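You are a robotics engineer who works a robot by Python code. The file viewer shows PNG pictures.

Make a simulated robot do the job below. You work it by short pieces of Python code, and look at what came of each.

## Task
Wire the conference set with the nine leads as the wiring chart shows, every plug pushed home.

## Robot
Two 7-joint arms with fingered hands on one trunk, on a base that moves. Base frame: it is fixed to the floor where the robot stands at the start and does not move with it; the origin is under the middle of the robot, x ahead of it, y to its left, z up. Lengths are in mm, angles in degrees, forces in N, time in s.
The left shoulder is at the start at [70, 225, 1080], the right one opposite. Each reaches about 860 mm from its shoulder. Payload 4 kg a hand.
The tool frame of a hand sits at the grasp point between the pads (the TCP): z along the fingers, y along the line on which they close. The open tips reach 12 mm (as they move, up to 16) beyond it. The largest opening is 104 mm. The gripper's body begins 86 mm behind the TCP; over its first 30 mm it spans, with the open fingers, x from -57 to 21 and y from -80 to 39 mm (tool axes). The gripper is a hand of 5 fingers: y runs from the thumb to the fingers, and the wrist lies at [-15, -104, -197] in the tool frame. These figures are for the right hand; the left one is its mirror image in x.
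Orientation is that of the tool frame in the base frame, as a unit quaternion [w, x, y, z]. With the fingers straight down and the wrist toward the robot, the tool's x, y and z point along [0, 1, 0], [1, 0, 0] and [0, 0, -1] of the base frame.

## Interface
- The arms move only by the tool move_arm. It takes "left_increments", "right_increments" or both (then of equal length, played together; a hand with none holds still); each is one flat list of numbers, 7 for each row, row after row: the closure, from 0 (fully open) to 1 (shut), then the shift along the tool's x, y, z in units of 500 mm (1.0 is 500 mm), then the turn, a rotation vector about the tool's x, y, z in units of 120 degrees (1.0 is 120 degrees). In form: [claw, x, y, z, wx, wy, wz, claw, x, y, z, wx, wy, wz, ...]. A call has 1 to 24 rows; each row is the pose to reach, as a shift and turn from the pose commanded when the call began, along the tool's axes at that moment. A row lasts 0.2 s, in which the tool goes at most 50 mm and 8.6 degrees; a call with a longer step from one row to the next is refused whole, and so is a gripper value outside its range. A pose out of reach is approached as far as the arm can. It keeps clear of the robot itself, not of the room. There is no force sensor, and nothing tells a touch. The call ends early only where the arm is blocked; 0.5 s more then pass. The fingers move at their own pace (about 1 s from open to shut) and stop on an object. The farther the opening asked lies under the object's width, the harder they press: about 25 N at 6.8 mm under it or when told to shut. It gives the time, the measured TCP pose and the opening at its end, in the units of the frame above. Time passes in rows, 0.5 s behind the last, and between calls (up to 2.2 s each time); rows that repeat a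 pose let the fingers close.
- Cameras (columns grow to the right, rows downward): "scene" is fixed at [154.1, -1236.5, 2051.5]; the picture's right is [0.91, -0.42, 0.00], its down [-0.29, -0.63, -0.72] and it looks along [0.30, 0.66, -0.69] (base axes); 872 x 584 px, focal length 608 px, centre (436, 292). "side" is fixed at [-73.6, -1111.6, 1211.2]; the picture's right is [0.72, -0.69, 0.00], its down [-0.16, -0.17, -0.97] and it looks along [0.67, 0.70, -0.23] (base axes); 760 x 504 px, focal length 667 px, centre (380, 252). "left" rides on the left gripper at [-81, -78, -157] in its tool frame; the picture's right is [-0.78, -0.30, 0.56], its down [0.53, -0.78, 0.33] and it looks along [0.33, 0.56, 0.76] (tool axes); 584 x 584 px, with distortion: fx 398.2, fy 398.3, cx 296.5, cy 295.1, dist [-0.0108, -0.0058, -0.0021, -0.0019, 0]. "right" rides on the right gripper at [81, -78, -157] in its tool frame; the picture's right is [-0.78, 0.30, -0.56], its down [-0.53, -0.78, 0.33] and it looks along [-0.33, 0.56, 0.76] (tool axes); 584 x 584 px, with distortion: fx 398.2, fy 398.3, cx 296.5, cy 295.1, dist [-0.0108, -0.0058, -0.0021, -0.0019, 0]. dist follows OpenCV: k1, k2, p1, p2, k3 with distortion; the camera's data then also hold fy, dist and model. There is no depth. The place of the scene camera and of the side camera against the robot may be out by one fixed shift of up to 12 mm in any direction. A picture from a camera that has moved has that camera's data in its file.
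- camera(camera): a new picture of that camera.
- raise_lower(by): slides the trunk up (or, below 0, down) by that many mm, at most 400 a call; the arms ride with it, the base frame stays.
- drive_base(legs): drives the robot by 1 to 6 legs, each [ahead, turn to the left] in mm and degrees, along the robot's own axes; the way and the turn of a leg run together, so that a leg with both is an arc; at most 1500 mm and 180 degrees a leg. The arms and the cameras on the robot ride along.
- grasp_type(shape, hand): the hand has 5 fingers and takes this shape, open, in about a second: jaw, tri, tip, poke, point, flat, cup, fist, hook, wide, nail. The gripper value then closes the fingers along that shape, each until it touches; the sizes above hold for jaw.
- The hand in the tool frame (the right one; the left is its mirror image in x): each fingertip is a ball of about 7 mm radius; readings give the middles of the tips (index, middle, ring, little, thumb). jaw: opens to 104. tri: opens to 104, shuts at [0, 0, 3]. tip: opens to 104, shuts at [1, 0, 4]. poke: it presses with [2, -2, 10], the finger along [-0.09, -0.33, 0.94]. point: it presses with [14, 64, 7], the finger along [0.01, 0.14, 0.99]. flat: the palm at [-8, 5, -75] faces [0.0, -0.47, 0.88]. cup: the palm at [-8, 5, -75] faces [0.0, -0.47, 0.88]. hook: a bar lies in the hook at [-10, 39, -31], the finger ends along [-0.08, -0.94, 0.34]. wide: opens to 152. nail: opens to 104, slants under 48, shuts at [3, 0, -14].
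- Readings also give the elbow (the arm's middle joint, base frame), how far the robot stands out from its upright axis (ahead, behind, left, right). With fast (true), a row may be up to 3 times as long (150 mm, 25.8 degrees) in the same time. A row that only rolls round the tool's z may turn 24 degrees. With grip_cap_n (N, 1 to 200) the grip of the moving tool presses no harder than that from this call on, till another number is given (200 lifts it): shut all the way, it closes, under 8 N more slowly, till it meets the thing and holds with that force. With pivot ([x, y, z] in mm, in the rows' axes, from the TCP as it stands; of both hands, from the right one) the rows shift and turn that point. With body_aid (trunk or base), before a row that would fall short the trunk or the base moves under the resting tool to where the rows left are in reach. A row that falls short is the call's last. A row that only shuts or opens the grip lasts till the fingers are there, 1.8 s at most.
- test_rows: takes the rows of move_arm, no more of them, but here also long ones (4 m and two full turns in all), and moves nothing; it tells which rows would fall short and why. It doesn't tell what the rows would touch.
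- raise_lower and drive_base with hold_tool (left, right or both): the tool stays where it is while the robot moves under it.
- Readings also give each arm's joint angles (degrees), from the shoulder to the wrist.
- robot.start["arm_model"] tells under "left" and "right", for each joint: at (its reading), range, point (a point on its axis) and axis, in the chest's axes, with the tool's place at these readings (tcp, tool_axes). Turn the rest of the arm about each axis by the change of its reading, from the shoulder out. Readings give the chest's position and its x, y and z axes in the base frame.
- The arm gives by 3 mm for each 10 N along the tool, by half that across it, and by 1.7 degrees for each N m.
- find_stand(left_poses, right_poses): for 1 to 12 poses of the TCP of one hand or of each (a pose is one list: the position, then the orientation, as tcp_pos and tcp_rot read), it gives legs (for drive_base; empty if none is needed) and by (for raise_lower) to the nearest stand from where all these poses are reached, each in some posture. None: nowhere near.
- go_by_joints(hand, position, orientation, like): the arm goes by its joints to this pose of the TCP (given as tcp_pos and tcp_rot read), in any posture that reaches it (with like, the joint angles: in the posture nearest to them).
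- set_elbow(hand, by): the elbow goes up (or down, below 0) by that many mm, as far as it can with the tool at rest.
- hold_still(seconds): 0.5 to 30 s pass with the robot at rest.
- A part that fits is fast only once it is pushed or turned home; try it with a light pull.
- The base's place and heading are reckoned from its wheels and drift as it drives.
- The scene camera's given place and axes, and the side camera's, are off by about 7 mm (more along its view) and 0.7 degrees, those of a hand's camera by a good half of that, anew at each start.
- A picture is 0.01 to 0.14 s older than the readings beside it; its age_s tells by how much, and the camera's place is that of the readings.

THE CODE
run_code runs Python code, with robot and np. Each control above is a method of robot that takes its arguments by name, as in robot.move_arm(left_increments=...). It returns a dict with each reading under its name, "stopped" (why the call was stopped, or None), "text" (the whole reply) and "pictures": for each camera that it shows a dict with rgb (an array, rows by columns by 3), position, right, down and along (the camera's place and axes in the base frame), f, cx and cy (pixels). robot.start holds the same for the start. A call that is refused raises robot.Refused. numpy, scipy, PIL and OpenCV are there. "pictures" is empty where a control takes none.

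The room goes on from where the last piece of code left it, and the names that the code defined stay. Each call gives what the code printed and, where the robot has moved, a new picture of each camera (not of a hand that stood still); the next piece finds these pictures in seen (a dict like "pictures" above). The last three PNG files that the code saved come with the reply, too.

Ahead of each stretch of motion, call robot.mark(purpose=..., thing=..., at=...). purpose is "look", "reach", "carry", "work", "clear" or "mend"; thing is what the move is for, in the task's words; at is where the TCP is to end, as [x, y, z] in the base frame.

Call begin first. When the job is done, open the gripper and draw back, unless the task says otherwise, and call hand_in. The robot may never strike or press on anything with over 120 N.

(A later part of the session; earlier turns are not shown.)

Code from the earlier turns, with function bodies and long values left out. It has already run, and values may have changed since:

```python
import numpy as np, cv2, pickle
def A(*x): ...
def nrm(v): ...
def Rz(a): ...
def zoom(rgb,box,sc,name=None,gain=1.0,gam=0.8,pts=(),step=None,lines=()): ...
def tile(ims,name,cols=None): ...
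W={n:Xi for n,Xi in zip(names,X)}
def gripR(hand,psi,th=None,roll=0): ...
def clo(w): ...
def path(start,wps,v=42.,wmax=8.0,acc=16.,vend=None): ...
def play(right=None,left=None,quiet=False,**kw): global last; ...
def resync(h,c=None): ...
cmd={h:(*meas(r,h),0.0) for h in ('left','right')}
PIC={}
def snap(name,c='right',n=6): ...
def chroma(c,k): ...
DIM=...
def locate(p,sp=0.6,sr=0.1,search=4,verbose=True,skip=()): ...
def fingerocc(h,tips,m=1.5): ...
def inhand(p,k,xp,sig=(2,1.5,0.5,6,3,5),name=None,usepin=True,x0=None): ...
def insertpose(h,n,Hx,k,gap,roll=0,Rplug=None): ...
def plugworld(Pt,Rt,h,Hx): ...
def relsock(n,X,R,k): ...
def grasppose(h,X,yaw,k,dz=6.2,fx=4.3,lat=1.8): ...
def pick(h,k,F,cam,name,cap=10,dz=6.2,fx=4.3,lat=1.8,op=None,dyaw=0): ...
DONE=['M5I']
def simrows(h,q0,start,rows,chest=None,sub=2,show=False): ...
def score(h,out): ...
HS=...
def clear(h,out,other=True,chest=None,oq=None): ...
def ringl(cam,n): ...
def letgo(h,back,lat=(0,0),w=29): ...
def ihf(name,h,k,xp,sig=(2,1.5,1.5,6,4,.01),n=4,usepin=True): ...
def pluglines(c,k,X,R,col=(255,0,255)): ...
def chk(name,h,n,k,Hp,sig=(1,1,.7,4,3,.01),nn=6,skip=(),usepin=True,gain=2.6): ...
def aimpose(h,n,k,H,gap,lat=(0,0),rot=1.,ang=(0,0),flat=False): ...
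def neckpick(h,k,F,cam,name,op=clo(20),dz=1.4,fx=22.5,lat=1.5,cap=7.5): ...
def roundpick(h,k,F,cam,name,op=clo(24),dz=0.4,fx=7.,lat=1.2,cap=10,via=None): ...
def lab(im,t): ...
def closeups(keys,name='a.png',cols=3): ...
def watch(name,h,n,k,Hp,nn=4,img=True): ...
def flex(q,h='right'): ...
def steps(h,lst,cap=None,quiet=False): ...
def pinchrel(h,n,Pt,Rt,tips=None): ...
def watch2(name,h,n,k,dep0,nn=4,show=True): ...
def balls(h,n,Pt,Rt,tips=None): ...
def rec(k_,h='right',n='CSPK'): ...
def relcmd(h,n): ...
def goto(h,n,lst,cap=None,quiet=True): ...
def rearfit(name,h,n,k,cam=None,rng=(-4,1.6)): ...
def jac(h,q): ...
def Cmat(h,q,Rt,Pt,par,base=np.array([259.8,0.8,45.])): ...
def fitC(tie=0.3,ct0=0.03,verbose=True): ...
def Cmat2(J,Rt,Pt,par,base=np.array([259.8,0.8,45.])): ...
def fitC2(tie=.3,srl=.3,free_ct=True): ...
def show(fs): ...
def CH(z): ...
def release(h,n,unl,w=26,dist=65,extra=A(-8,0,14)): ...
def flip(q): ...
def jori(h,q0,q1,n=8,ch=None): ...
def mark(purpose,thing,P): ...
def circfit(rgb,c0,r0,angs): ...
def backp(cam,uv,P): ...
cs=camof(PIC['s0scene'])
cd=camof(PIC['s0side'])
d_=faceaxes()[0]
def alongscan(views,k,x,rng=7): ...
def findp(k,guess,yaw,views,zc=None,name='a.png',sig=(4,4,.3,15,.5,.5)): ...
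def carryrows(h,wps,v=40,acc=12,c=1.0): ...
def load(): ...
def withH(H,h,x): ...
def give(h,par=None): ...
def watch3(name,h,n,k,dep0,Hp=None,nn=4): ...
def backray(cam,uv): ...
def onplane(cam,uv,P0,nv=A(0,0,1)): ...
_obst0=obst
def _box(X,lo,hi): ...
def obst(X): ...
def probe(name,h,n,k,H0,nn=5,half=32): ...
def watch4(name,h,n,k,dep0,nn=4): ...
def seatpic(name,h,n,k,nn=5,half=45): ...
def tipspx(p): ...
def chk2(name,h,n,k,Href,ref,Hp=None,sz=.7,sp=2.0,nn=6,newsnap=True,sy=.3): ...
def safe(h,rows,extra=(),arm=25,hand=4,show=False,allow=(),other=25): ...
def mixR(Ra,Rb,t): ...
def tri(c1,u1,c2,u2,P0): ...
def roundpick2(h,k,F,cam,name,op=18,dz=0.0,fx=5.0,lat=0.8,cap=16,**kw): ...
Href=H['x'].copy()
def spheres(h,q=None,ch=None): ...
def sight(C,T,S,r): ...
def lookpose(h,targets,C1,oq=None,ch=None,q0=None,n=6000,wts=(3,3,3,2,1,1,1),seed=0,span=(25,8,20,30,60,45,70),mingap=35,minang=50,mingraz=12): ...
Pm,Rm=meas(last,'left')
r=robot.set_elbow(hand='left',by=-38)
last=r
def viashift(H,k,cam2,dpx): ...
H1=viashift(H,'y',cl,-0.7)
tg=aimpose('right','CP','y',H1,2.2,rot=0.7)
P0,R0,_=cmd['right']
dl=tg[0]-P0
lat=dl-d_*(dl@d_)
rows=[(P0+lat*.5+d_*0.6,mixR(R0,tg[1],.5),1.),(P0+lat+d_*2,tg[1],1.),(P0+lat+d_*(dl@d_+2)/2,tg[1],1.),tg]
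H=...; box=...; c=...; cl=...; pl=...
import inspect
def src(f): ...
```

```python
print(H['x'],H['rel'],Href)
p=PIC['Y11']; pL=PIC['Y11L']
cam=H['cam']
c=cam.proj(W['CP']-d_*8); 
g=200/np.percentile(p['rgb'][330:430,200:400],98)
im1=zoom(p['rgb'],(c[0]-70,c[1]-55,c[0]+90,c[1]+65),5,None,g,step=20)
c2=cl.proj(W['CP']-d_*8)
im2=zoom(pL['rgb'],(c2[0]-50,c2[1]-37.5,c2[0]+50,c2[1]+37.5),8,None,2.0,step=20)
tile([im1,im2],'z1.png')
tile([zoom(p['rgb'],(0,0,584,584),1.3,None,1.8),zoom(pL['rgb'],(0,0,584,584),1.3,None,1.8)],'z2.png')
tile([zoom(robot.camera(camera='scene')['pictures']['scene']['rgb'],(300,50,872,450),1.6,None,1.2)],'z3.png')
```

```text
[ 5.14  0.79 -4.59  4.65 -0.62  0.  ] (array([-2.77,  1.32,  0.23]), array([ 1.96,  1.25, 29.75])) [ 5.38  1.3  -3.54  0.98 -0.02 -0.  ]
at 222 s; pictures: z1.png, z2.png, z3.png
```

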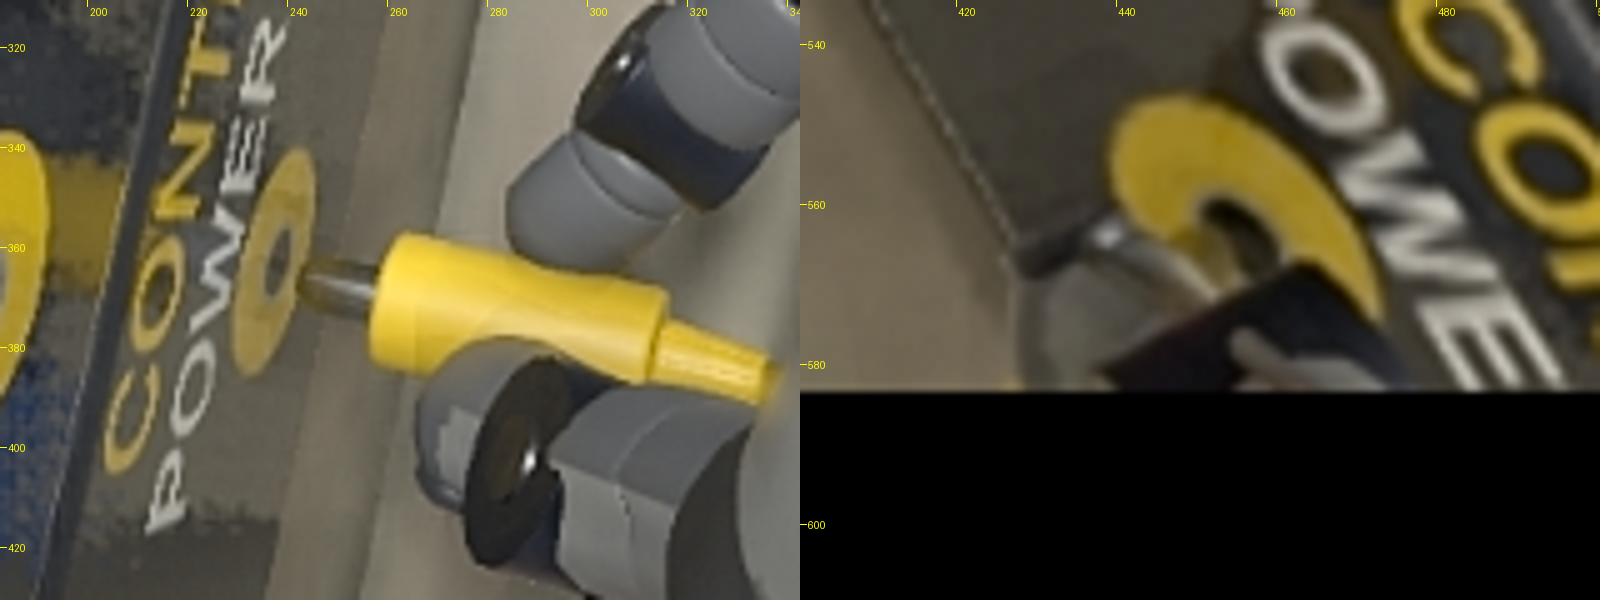

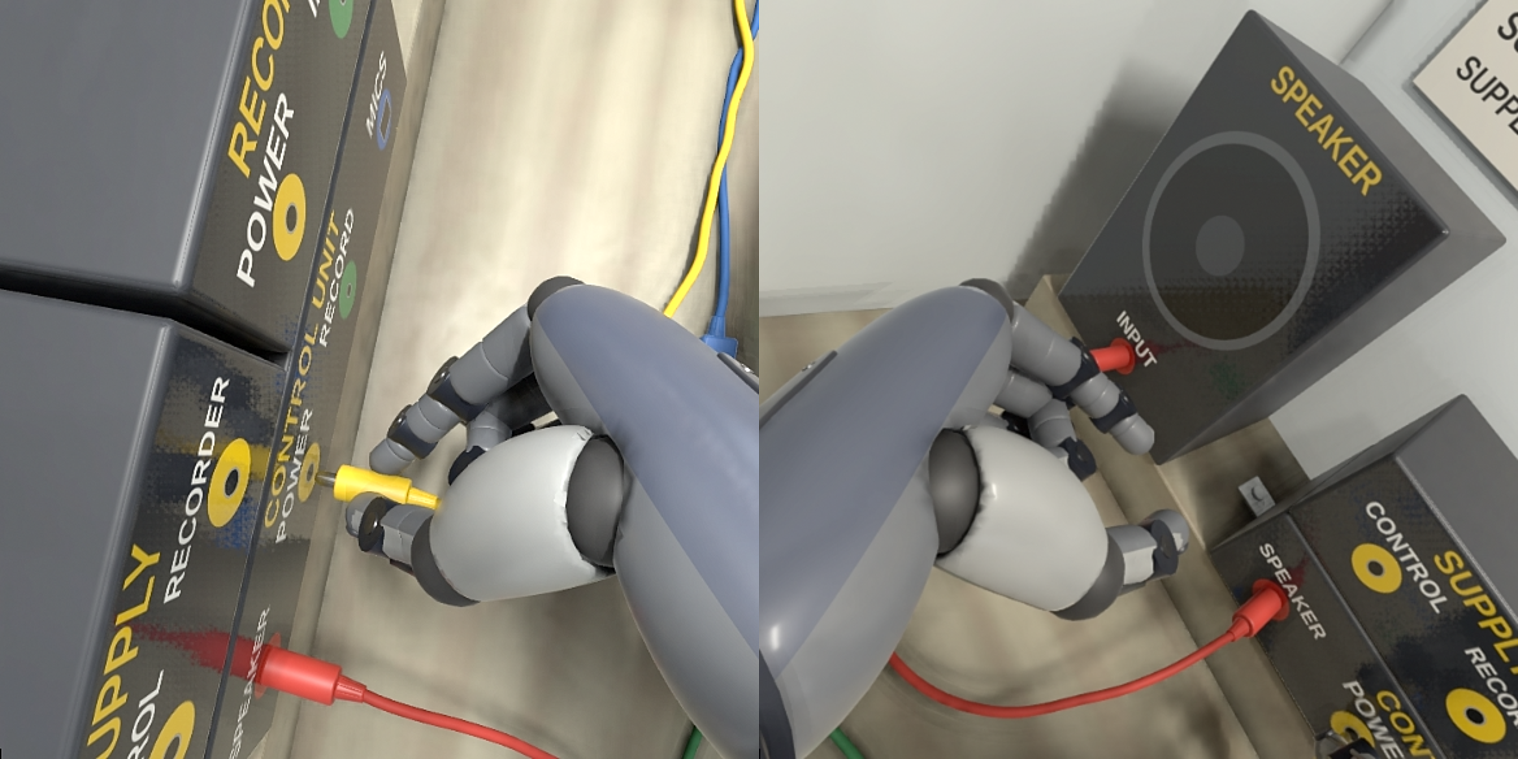

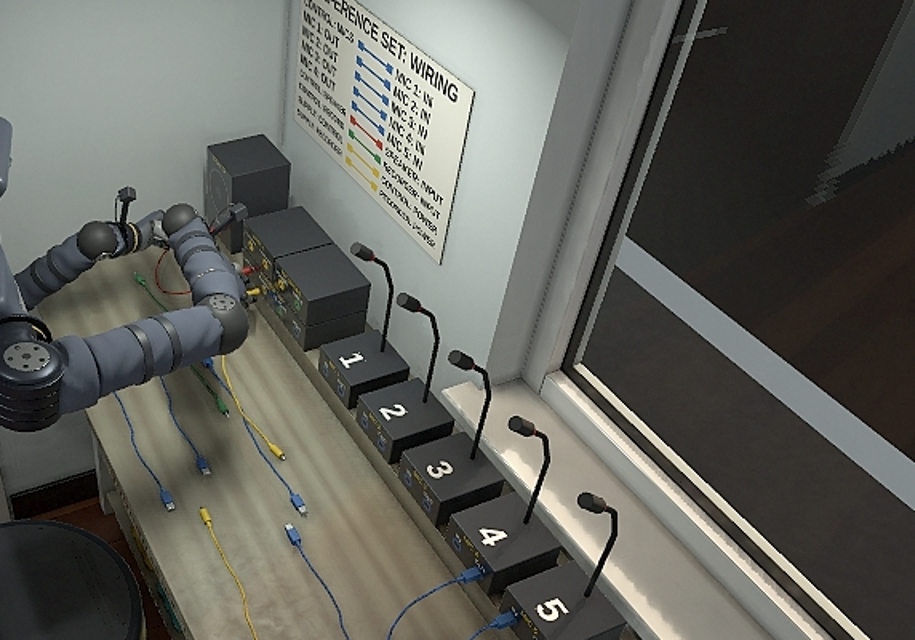

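```python
H2=viashift(H,'y',cl,-1.4)
print(relsock('CP',H2['Xw'],H2['Rw'],'y'))
im1=zoom(p['rgb'],(c[0]-30,c[1]-25,c[0]+50,c[1]+25),10,None,g,lines=pluglines(cam,'y',H2['Xw'],H2['Rw'])+[(ringl(cam,'CP'),(0,255,0))])
im2=zoom(pL['rgb'],(c2[0]-30,c2[1]-35,c2[0]+50,c2[1]+15),10,None,2.0,lines=pluglines(cl,'y',H2['Xw'],H2['Rw'])+[(ringl(cl,'CP'),(0,255,0))])
im3=zoom(p['rgb'],(c[0]-30,c[1]-25,c[0]+50,c[1]+25),10,None,g)
im4=zoom(pL['rgb'],(c2[0]-30,c2[1]-35,c2[0]+50,c2[1]+15),10,None,2.0)
tile([im1,im2,im3,im4],'z4.png',cols=2)
print(relcmd('right','CP'), give('right')[:2], load())
print(balls('right','CP',H['Pt'],H['Rt']))
```

```text
px per mm along the ray -1.14; shift 1.22
(array([-2.42,  1.45, -0.94]), array([ 1.96,  1.25, 29.75]))
[-29.81  -4.17   3.2 ] (array([-1.  ,  0.32, -0.05]), np.float64(0.27560369189981254)) [-3.45  0.05 -0.03]
[array([-26.18,  -9.44,  -4.55]), array([-26.18,   8.97,   8.42])]
at 222 s; pictures: z4.png
```

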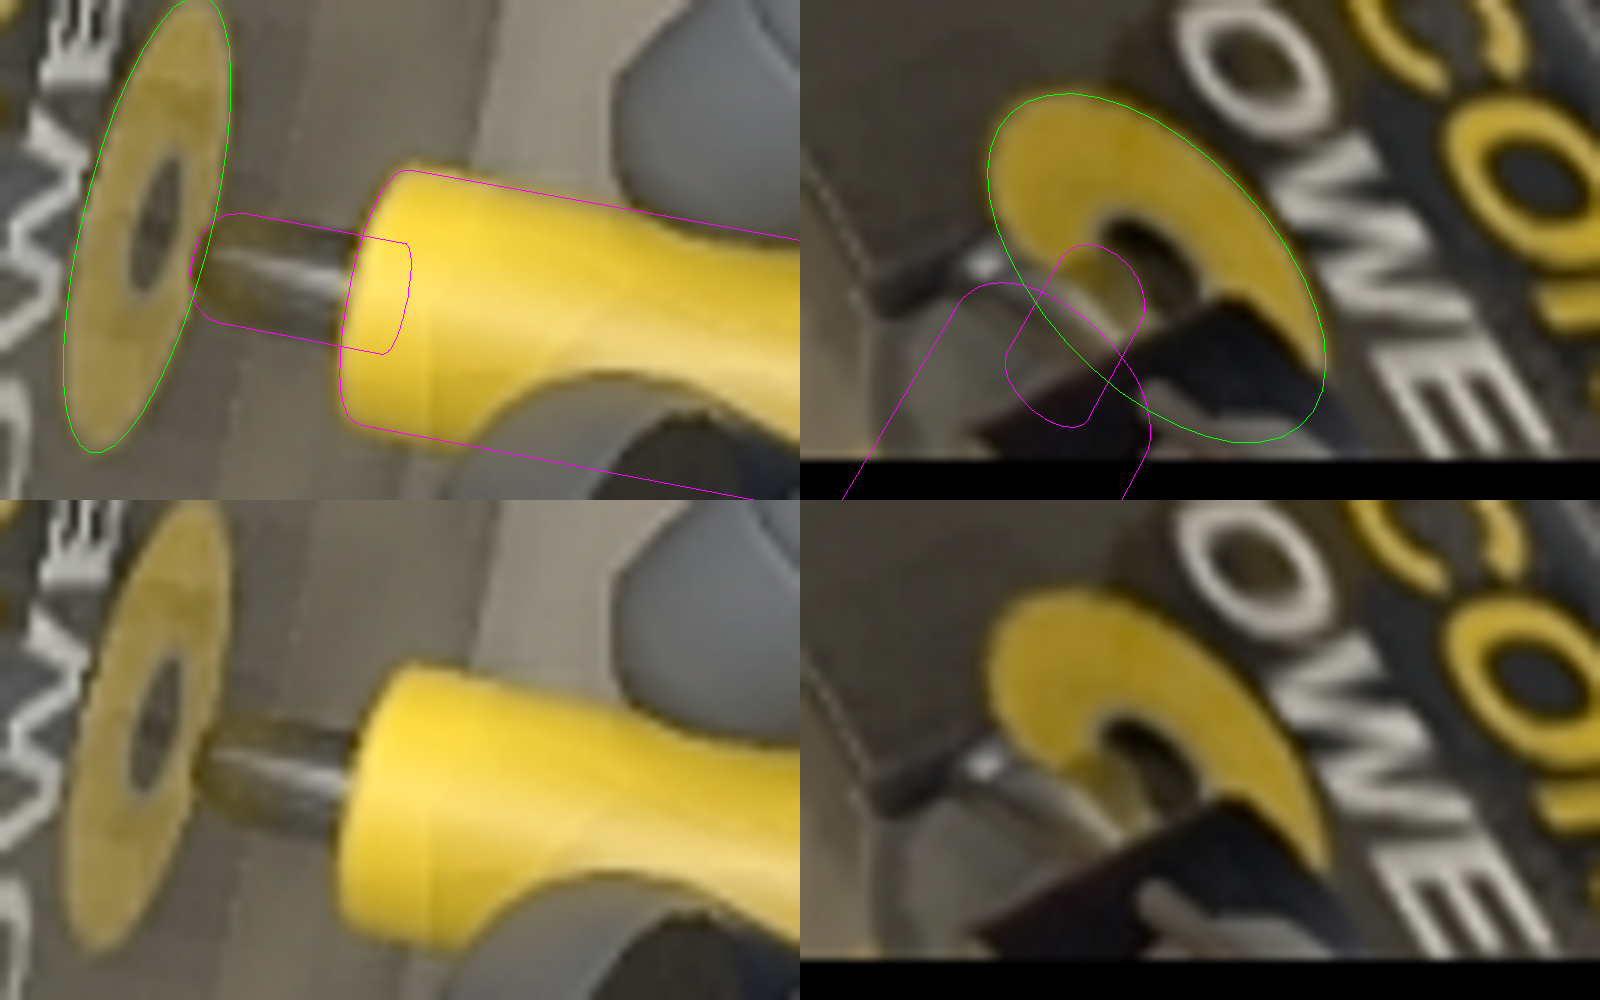

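```python
robot.mark(purpose='work',thing='yellow plug into CONTROL POWER',at=[float(v) for v in np.round(cmd['right'][0]+d_*12)])
steps('right',[(0.6,-1.5,1.1)],quiet=True)
def twoview(name,h,n,k,Href,ref,Hp,h2):
    H=chk2(name,h,n,k,Href,ref,Hp=Hp,nn=4)
    pL=snap(name+'L',h2,4); cl=locate(pL,1.5,.15,skip=list(DONE),verbose=False)
    return H,pL,cl
H,pL,cl2=twoview('Y12','right','CP','y',Href,'Y8',H['x'],'left')
def show2(H,n,k,p,pL,cl,name,g2=2.0):
    cam=H['cam']; c=cam.proj(W[n]-d_*8); c2=cl.proj(W[n]-d_*6); g=200/np.percentile(p['rgb'][330:430,200:400],98)
    b1=(c[0]-30,c[1]-22,c[0]+40,c[1]+22); b2=(c2[0]-35,c2[1]-26,c2[0]+35,c2[1]+18)
    tile([zoom(p['rgb'],b1,10,None,g,lines=pluglines(cam,k,H['Xw'],H['Rw'])+[(ringl(cam,n),(0,255,0))]),zoom(pL['rgb'],b2,10,None,g2,lines=pluglines(cl,k,H['Xw'],H['Rw'])+[(ringl(cl,n),(0,255,0))]),zoom(p['rgb'],b1,10,None,g),zoom(pL['rgb'],b2,10,None,g2)],name,cols=2)
H2=viashift(H,'y',cl,-1.4); print(relsock('CP',H2['Xw'],H2['Rw'],'y'))
show2(H2,'CP','y',PIC['Y12'],pL,cl,'z5.png'); print(cl.C-cl2.C,last['clock'])
```

```text
in hand [ 5.15  0.69 -4.72  4.52 -1.45  0.  ] sd [0.17 0.23 0.52 1.03 1.41 0.01] mad 0.12 79 tip [26.78  2.4  -5.27]
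  dy -1.10 true-cmd [0.26 2.14 1.03] load [-2.3   0.05 -0.03] ['CP', 'SUPR', 'CREC', 'RECP', 'CMIC'] 
  TIP CP [-2.03  0.03  1.71] ang [ 2.21  0.48 29.72]
px per mm along the ray -1.17; shift 1.20
(array([-1.69,  0.16,  0.57]), array([ 2.21,  0.48, 29.72]))
[-0.01  0.1  -0.08] 222.2
at 222 s; pictures: scene, side, cY12.png, z5.png
```

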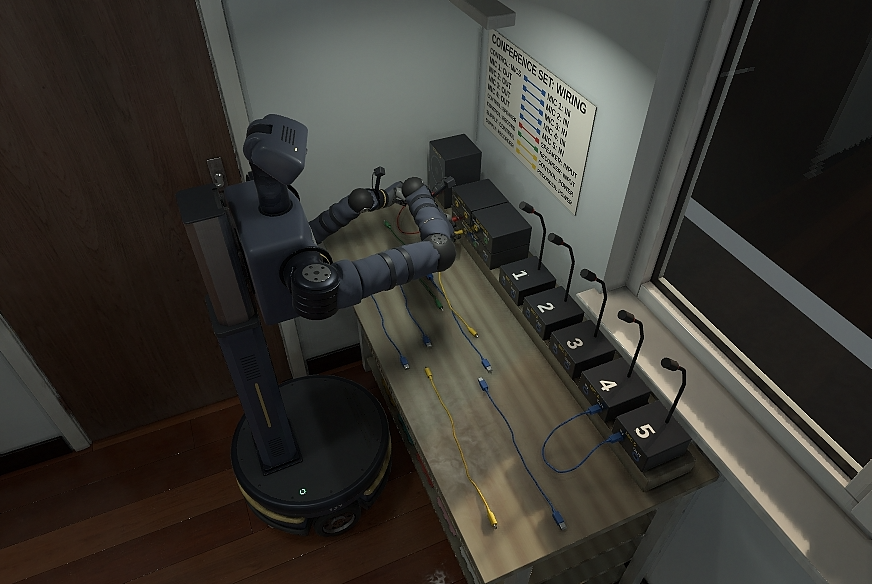

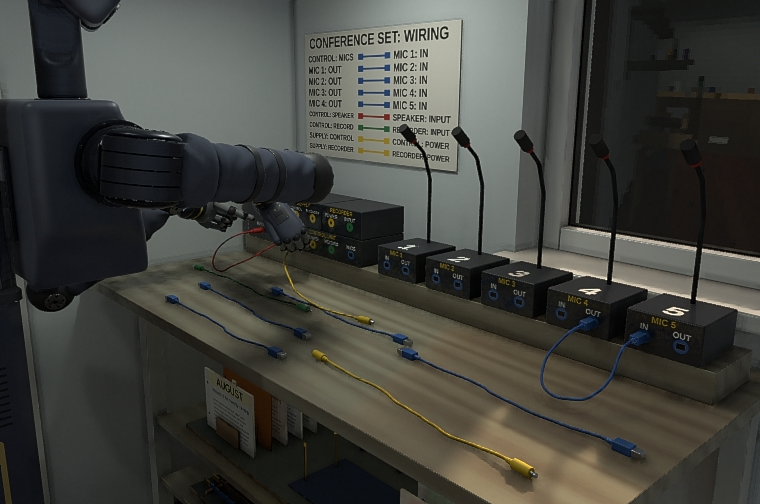

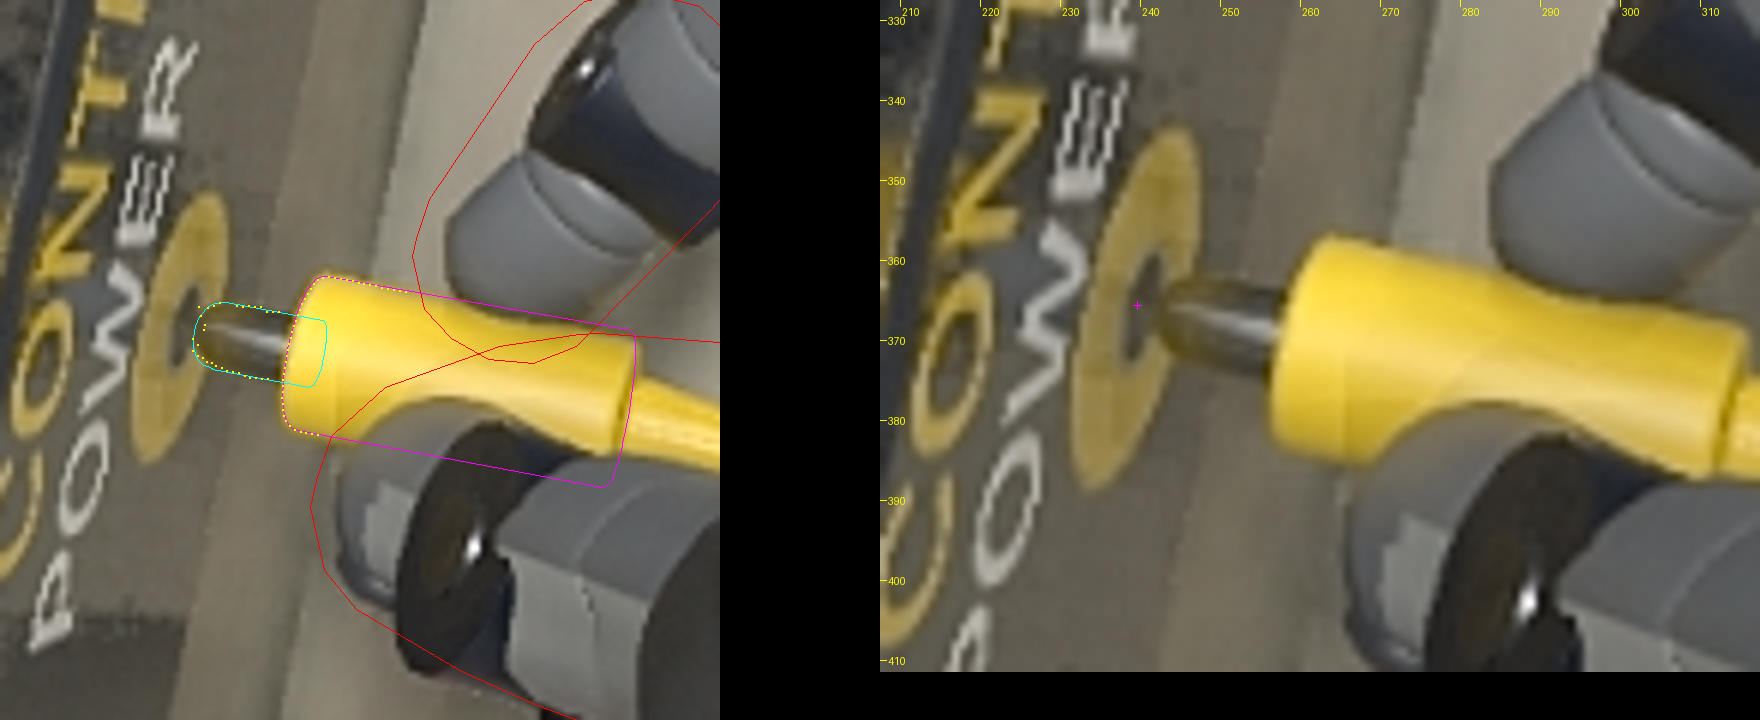

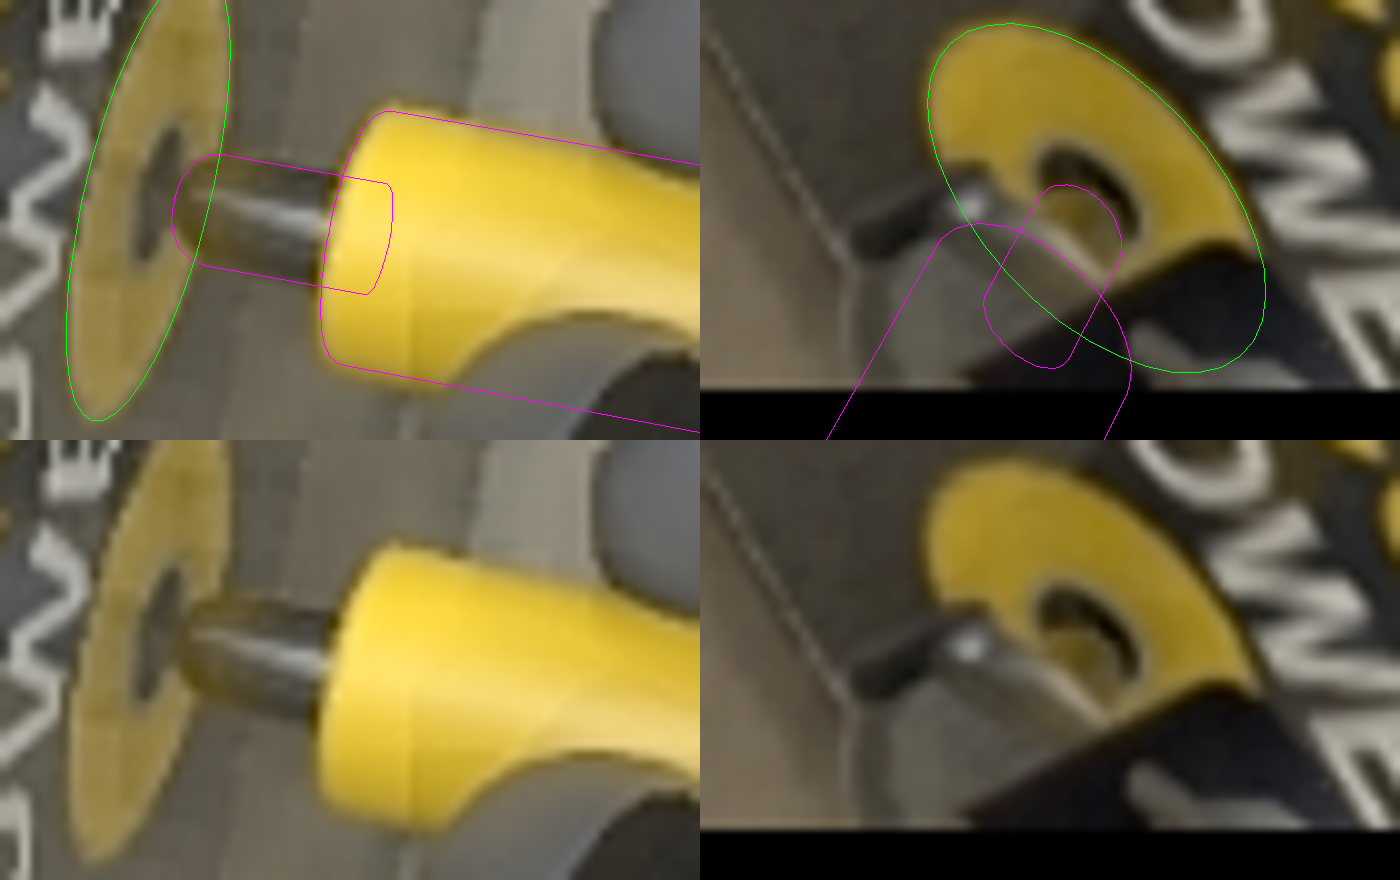

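```python
c0=relcmd('right','CP'); print(c0)
steps('right',[(11.3,-0.45,-0.3)],quiet=True)
Wt=watch4('Y13','right','CP','y',8.5); print(last['right_gripper_width'],last['clock'])
```

```text
[-29.21  -5.67   4.3 ]
  depth 9.4 (10) mid [-14.33  -2.53   5.01] sep 12.1 pinch from body centre -2.0 true-cmd [0.8  2.   0.98] load [-4.02  1.76 -0.03] [2.3, 4.5, 2.9] [1.0, -7.5, 1.7] ['CP', 'SUPR', 'CREC', 'RECP', 'CMIC']
4.7 222.9
at 224 s; pictures: scene, right, side, wY13.png
```

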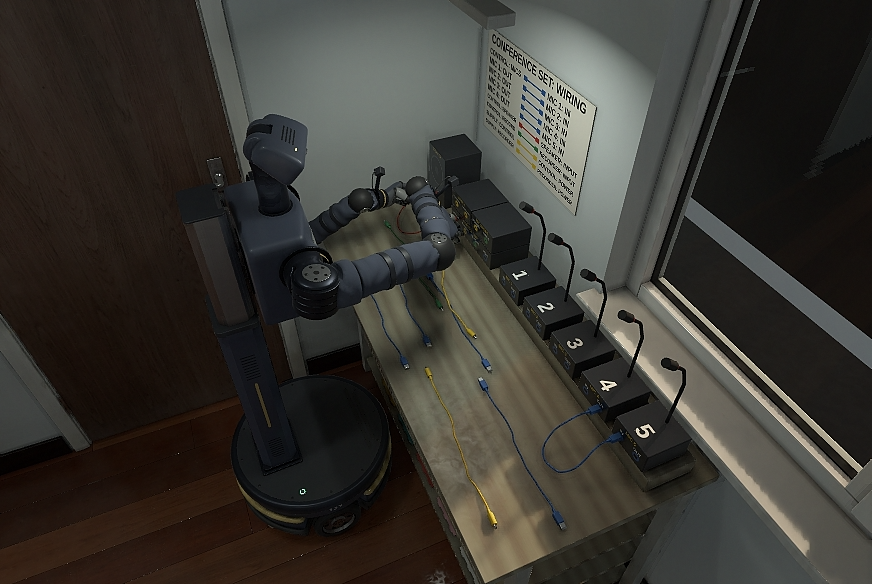

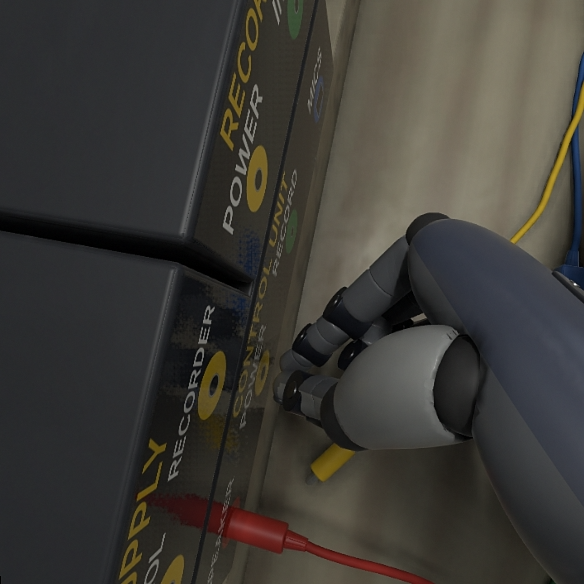

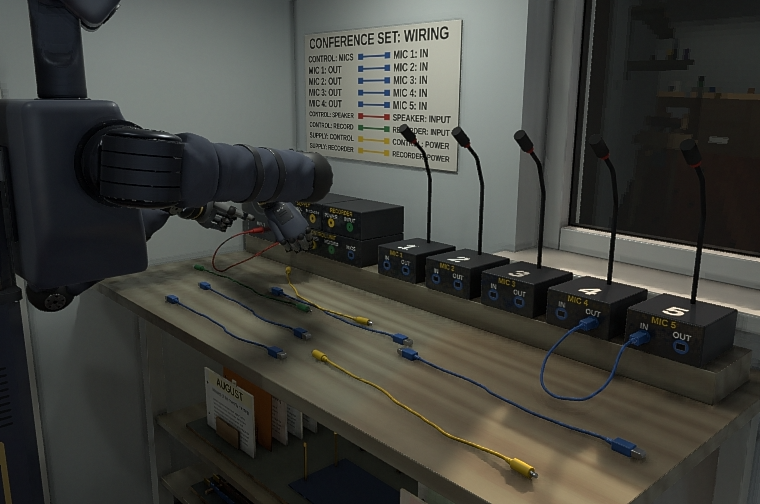

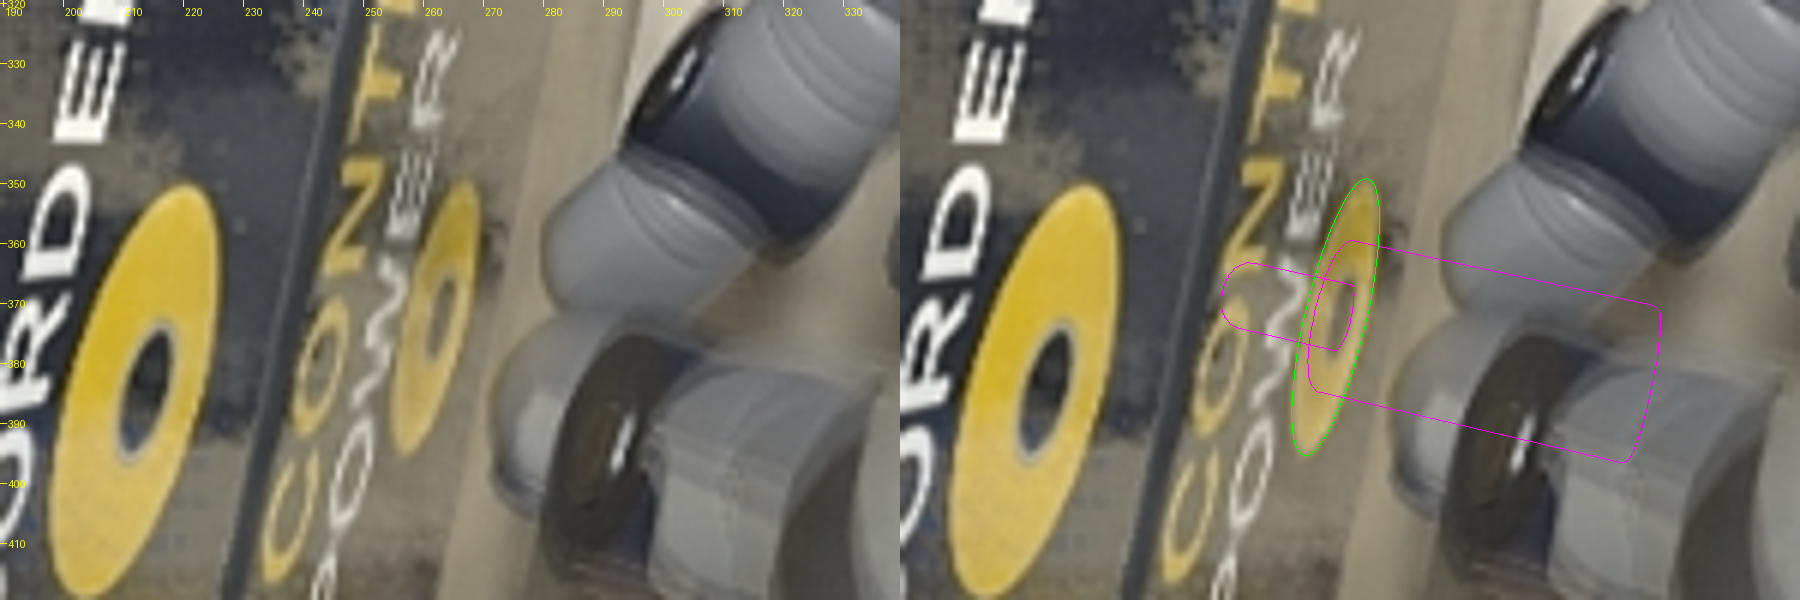

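```python
p=PIC['Y13']; cam=Wt['cam']
pL=snap('Y13L','left',4); cl=locate(pL,1.5,.15,skip=list(DONE),verbose=False)
ps=snap('f4s','side',6); pc=snap('f4c','scene',6)
X=onplane(cam,(332,460),A(0,0,788.3),A(0,0,1)); X2=onplane(cam,(308,482),A(0,0,788.3),A(0,0,1)); print(X,X2,np.degrees(np.arctan2(*(X2-X)[[1,0]])))
u=cs.proj(X) if hasattr(cs,'proj') else None; print(u, cd.proj(X), cl.proj(X))
tile([zoom(p['rgb'],(260,400,400,520),5,None,2.2,step=20),zoom(pL['rgb'],(250,380,584,584),3,None,2.0,step=50)],'z6.png')
print(HS.shape); print(HS)
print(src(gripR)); 
print(gripR('right',0),gripR('left',0))
```

```text
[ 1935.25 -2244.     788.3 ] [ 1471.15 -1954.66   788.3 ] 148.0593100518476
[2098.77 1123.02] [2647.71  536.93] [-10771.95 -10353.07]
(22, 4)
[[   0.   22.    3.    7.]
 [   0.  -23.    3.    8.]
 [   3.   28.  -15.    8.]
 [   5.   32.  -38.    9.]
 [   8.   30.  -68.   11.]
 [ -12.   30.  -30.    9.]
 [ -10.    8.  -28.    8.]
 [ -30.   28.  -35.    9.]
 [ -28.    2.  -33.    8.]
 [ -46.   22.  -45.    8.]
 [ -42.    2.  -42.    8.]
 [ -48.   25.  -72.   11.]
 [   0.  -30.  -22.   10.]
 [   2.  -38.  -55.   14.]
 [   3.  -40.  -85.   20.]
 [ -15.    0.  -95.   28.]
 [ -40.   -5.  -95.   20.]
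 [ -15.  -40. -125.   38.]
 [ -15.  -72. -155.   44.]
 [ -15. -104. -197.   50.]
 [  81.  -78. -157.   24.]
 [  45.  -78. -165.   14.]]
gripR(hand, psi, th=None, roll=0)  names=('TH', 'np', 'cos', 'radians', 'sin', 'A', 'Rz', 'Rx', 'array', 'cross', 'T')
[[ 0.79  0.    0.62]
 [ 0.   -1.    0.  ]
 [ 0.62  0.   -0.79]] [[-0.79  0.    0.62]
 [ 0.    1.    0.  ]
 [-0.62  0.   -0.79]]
at 228 s; pictures: none, as the robot has not moved
```

```python
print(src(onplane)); print(type(cam),[m for m in dir(cam) if not m.startswith('__')])
print(cam.C, cam.proj(A(800,130,788.)))
X=onplane(cam,A(332.,460.),A(0,0,788.3),A(0,0,1)); X2=onplane(cam,A(308.,482.),A(0,0,788.3),A(0,0,1)); print(X,X2,np.degrees(np.arctan2(*(X2-X)[[1,0]])))
```

```text
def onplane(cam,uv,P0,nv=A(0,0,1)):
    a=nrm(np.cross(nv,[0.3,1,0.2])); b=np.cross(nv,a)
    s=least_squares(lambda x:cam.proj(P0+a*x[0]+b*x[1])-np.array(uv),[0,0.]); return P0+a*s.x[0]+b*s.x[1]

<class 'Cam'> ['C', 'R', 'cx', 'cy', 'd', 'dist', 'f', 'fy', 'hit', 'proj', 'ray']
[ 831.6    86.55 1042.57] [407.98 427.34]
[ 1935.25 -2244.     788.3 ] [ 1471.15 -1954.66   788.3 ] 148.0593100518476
at 228 s; pictures: none, as the robot has not moved
```

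```python
P0=A(820,130,788.3)
X=onplane(cam,A(332.,460.),P0); X2=onplane(cam,A(308.,482.),P0); print(X,X2,np.degrees(np.arctan2(*(X2-X)[[1,0]])))
print(cs.proj(X),cd.proj(X),cl.proj(X))
u=cd.proj(X); u2=cs.proj(X)
tile([zoom(p['rgb'],(260,400,400,520),5,None,2.2,step=20),zoom(pL['rgb'],(250,380,584,584),3,None,2.0,step=50)],'z6.png')
tile([zoom(ps['rgb'],(170,200,430,380),4,None,2.0,step=20),zoom(pc['rgb'],(340,180,520,400),3.3,None,2.0,step=20)],'z7.png')
```

```text
[841.61 158.42 788.3 ] [853.91 174.51 788.3 ] 52.60793389315681
[446.86 240.71] [287.89 269.91] [314.17 539.42]
at 228 s; pictures: none, as the robot has not moved
```

View z6.png

```text
The path z6.png is not an absolute path, it should start with `/`. Maybe you meant /z6.png?
```

```python
import os; print(os.getcwd())
tile([zoom(p['rgb'],(260,400,400,520),5,None,2.2,step=20),zoom(pL['rgb'],(250,380,584,584),3,None,2.0,step=50)],'z8.png')
tile([zoom(ps['rgb'],(170,200,430,380),4,None,2.0,step=20),zoom(pc['rgb'],(340,180,520,400),3.3,None,2.0,step=20)],'z9.png')
```

```text
/workdir/runs/start0
at 228 s; pictures: none, as the robot has not moved
```

View /workdir/runs/start0/z8.png

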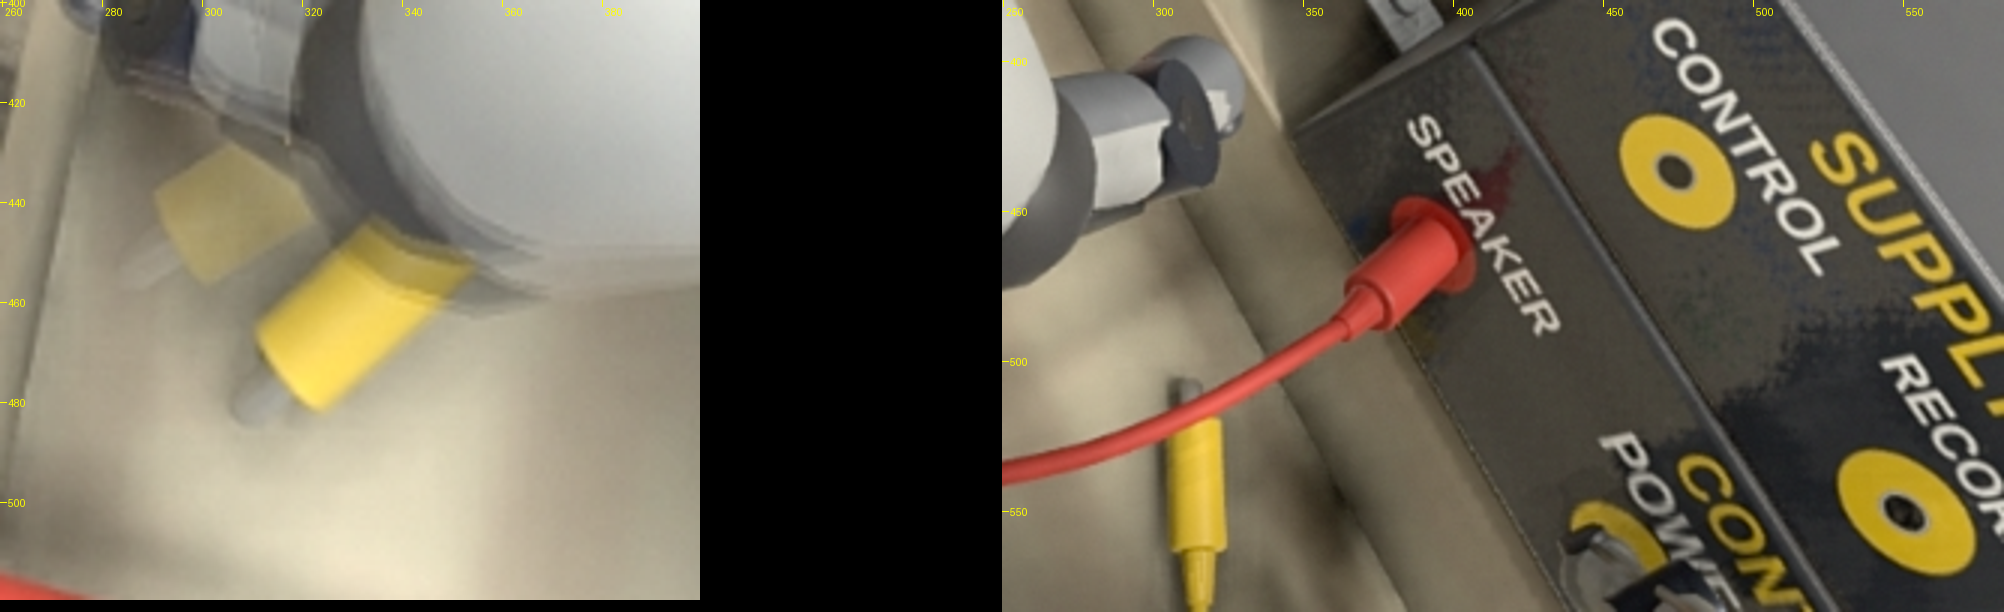

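View /workdir/runs/start0/z9.png

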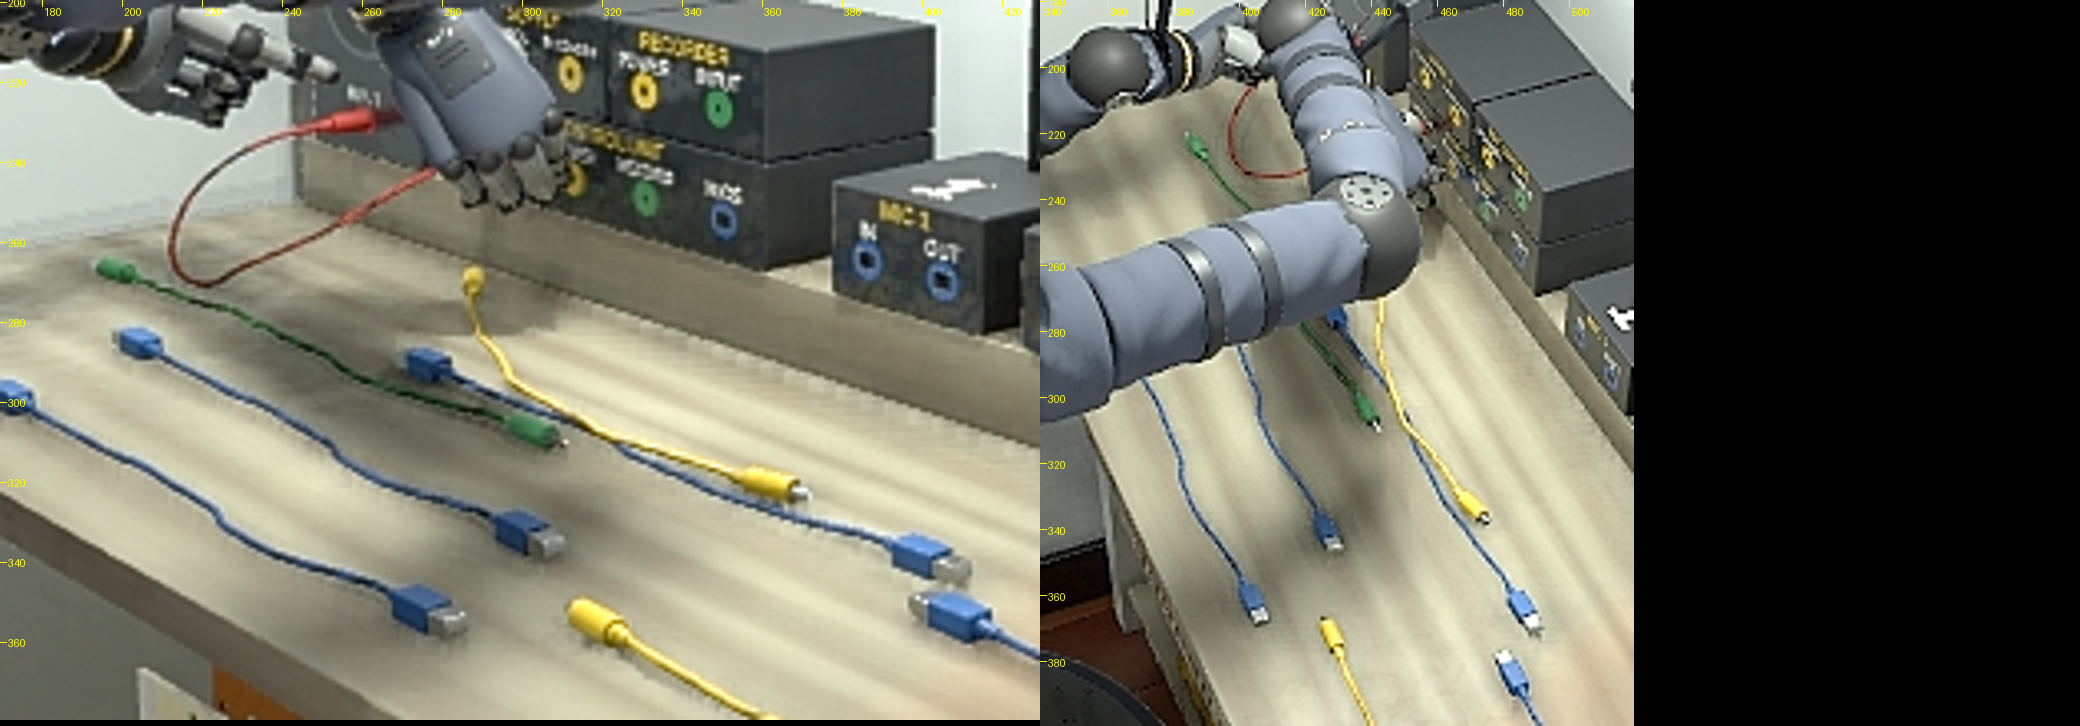

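```python
import itertools
_fn=itertools.count(1000)
def fresh(): return 'v%d.png'%next(_fn)
pR_=snap('Y14','right',4); cr=locate(pR_,1.5,.15,skip=list(DONE),verbose=False)
pL=snap('Y14L','left',4); cl=locate(pL,1.5,.15,skip=list(DONE),verbose=False)
F=findp('y',A(841,158),52,[(pL,cl,[]),(pR_,cr,fingerocc('right',last['right_fingertips']))],name=fresh())
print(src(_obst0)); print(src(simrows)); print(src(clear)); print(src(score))
# red cable in the left and side pictures
def curve(p,k,box):
    ch=chroma(p['rgb'],k); m=np.zeros(ch.shape,bool); m[box[1]:box[3],box[0]:box[2]]=True; t=0.55*np.percentile(ch[m],99.7); v,u=np.nonzero(m&(ch>t)); return np.c_[u,v].astype(float)
a=curve(pL,'r',(100,440,370,584)); b=curve(ps,'r',(190,236,285,275))
from scipy.spatial import cKDTree
tb=cKDTree(b)
for u in (350,320,290,260,230,200,170,140,115):
    s=a[np.abs(a[:,0]-u)<1]
    if not len(s): continue
    uv=s.mean(0); X0=onplane(cl,uv,A(800,180,830.)); r=nrm(X0-cl.C); ts=np.arange(-50,60,.5); Xs=X0+ts[:,None]*r; dd=tb.query(cd.proj(Xs))[0]; ok=dd<dd.min()+.4
    print(u,np.round(Xs[ok].mean(0)),ok.sum(),dd.min().round(1))
```

```text
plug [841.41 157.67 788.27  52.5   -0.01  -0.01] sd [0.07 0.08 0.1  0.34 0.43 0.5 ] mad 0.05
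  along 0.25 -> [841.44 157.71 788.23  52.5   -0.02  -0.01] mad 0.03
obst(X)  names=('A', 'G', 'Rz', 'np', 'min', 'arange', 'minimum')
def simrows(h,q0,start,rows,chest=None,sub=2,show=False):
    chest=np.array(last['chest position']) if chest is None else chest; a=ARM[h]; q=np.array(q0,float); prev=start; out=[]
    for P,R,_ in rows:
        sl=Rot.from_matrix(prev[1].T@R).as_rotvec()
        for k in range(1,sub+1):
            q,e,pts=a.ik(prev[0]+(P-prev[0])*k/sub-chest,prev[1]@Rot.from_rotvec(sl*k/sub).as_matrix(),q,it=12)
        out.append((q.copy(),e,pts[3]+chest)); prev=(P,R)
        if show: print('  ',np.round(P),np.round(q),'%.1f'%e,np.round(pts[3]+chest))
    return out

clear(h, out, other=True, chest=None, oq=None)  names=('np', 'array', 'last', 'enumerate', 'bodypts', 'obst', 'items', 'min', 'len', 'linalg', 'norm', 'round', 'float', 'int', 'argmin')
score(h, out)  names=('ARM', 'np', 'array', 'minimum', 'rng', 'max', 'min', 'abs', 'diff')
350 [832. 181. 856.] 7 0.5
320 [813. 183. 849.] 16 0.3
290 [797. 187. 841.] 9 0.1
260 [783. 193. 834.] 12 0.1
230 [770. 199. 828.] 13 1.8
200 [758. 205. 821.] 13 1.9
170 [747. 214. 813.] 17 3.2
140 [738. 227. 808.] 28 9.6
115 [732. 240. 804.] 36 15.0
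at 231 s; pictures: v1000.png
```

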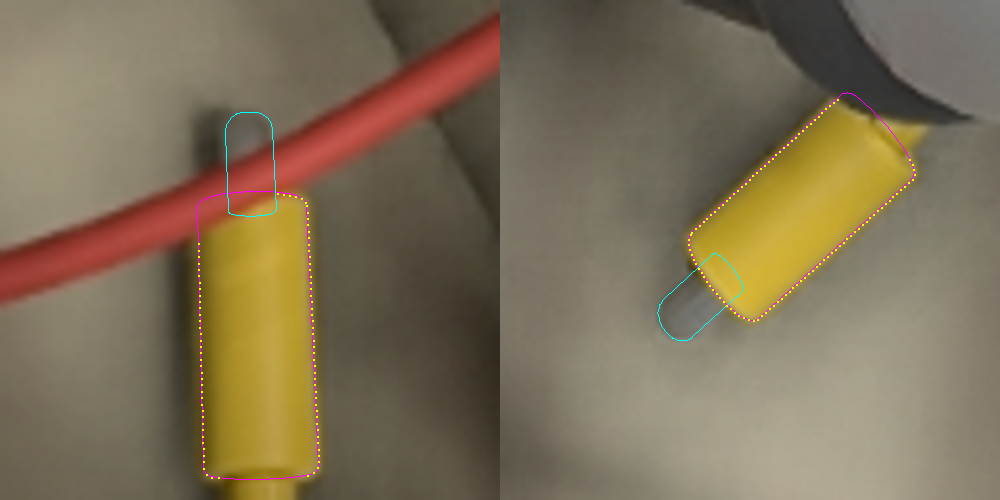

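```python
print({k:float(np.round(v[0],1)) for k,v in obst(np.array([[841,158,800.]])).items()})
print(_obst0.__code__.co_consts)
RC=np.array([[878,173,855],[855,177,856],[832,181,856],[813,183,849],[797,187,841],[783,193,834],[770,199,828],[758,205,821],[740,222,808]],float)
RCd=np.concatenate([np.linspace(a,b,6) for a,b in zip(RC[:-1],RC[1:])])
h='right'; ch=np.array(last['chest position']); q0=np.array(last['right_joint angles'])
Sl,rl=spheres('left')
def evalpose(h,P,R,q0,o=None):
    st=cmd[h]; rows=path(st,[(P,R,1.)]); out=simrows(h,q0,st,rows,sub=1); q=out[-1][0]; S,r=spheres(h,q)
    ob={k:round(float((v-r).min())) for k,v in obst(S).items() if (v-r).min()<30}
    So,ro=spheres('left' if h=='right' else 'right'); D=np.linalg.norm(S[:,None]-So[None],axis=2)-r[:,None]-ro[None]
    return np.round(q),round(out[-1][1],1),ob,'other',round(D.min()),np.unravel_index(D.argmin(),D.shape),'red',round((np.linalg.norm(S[:,None]-RCd[None],axis=2)-r[:,None]-2.3).min())
for yaw,th,roll in [(52,38,0),(45,38,0),(45,45,0),(40,38,0),(45,38,12),(52,45,10)]:
    R=gripR(h,yaw,th,roll); P=F['X']-Rz(52.5)@A(4,0,0); print(yaw,th,roll,evalpose(h,P,R,q0))
```

```text
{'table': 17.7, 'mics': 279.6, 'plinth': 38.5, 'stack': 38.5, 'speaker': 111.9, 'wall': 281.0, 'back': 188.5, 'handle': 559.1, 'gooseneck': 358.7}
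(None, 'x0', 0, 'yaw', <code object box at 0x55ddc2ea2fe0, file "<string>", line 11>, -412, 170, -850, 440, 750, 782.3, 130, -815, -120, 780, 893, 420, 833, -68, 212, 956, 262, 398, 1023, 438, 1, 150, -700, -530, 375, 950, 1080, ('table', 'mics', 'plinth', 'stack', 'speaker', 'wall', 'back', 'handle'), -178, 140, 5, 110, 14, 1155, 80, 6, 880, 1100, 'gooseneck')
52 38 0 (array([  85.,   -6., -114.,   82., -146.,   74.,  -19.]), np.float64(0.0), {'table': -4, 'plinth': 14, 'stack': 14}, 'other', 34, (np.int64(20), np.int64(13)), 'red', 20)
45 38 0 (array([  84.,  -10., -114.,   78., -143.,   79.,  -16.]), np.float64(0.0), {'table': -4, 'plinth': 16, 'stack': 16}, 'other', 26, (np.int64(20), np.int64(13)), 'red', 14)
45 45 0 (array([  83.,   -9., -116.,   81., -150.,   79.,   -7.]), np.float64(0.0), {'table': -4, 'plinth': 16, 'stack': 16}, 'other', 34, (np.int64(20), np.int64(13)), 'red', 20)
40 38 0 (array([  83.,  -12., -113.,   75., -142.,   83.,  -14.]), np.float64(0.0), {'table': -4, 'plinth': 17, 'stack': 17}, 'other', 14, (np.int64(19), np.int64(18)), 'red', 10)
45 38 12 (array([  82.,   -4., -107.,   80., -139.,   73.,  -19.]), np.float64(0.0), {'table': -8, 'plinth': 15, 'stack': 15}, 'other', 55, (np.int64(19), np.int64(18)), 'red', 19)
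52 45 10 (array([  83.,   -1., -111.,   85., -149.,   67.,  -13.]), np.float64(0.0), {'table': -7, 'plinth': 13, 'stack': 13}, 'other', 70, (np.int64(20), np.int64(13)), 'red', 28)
at 231 s; pictures: none, as the robot has not moved
```

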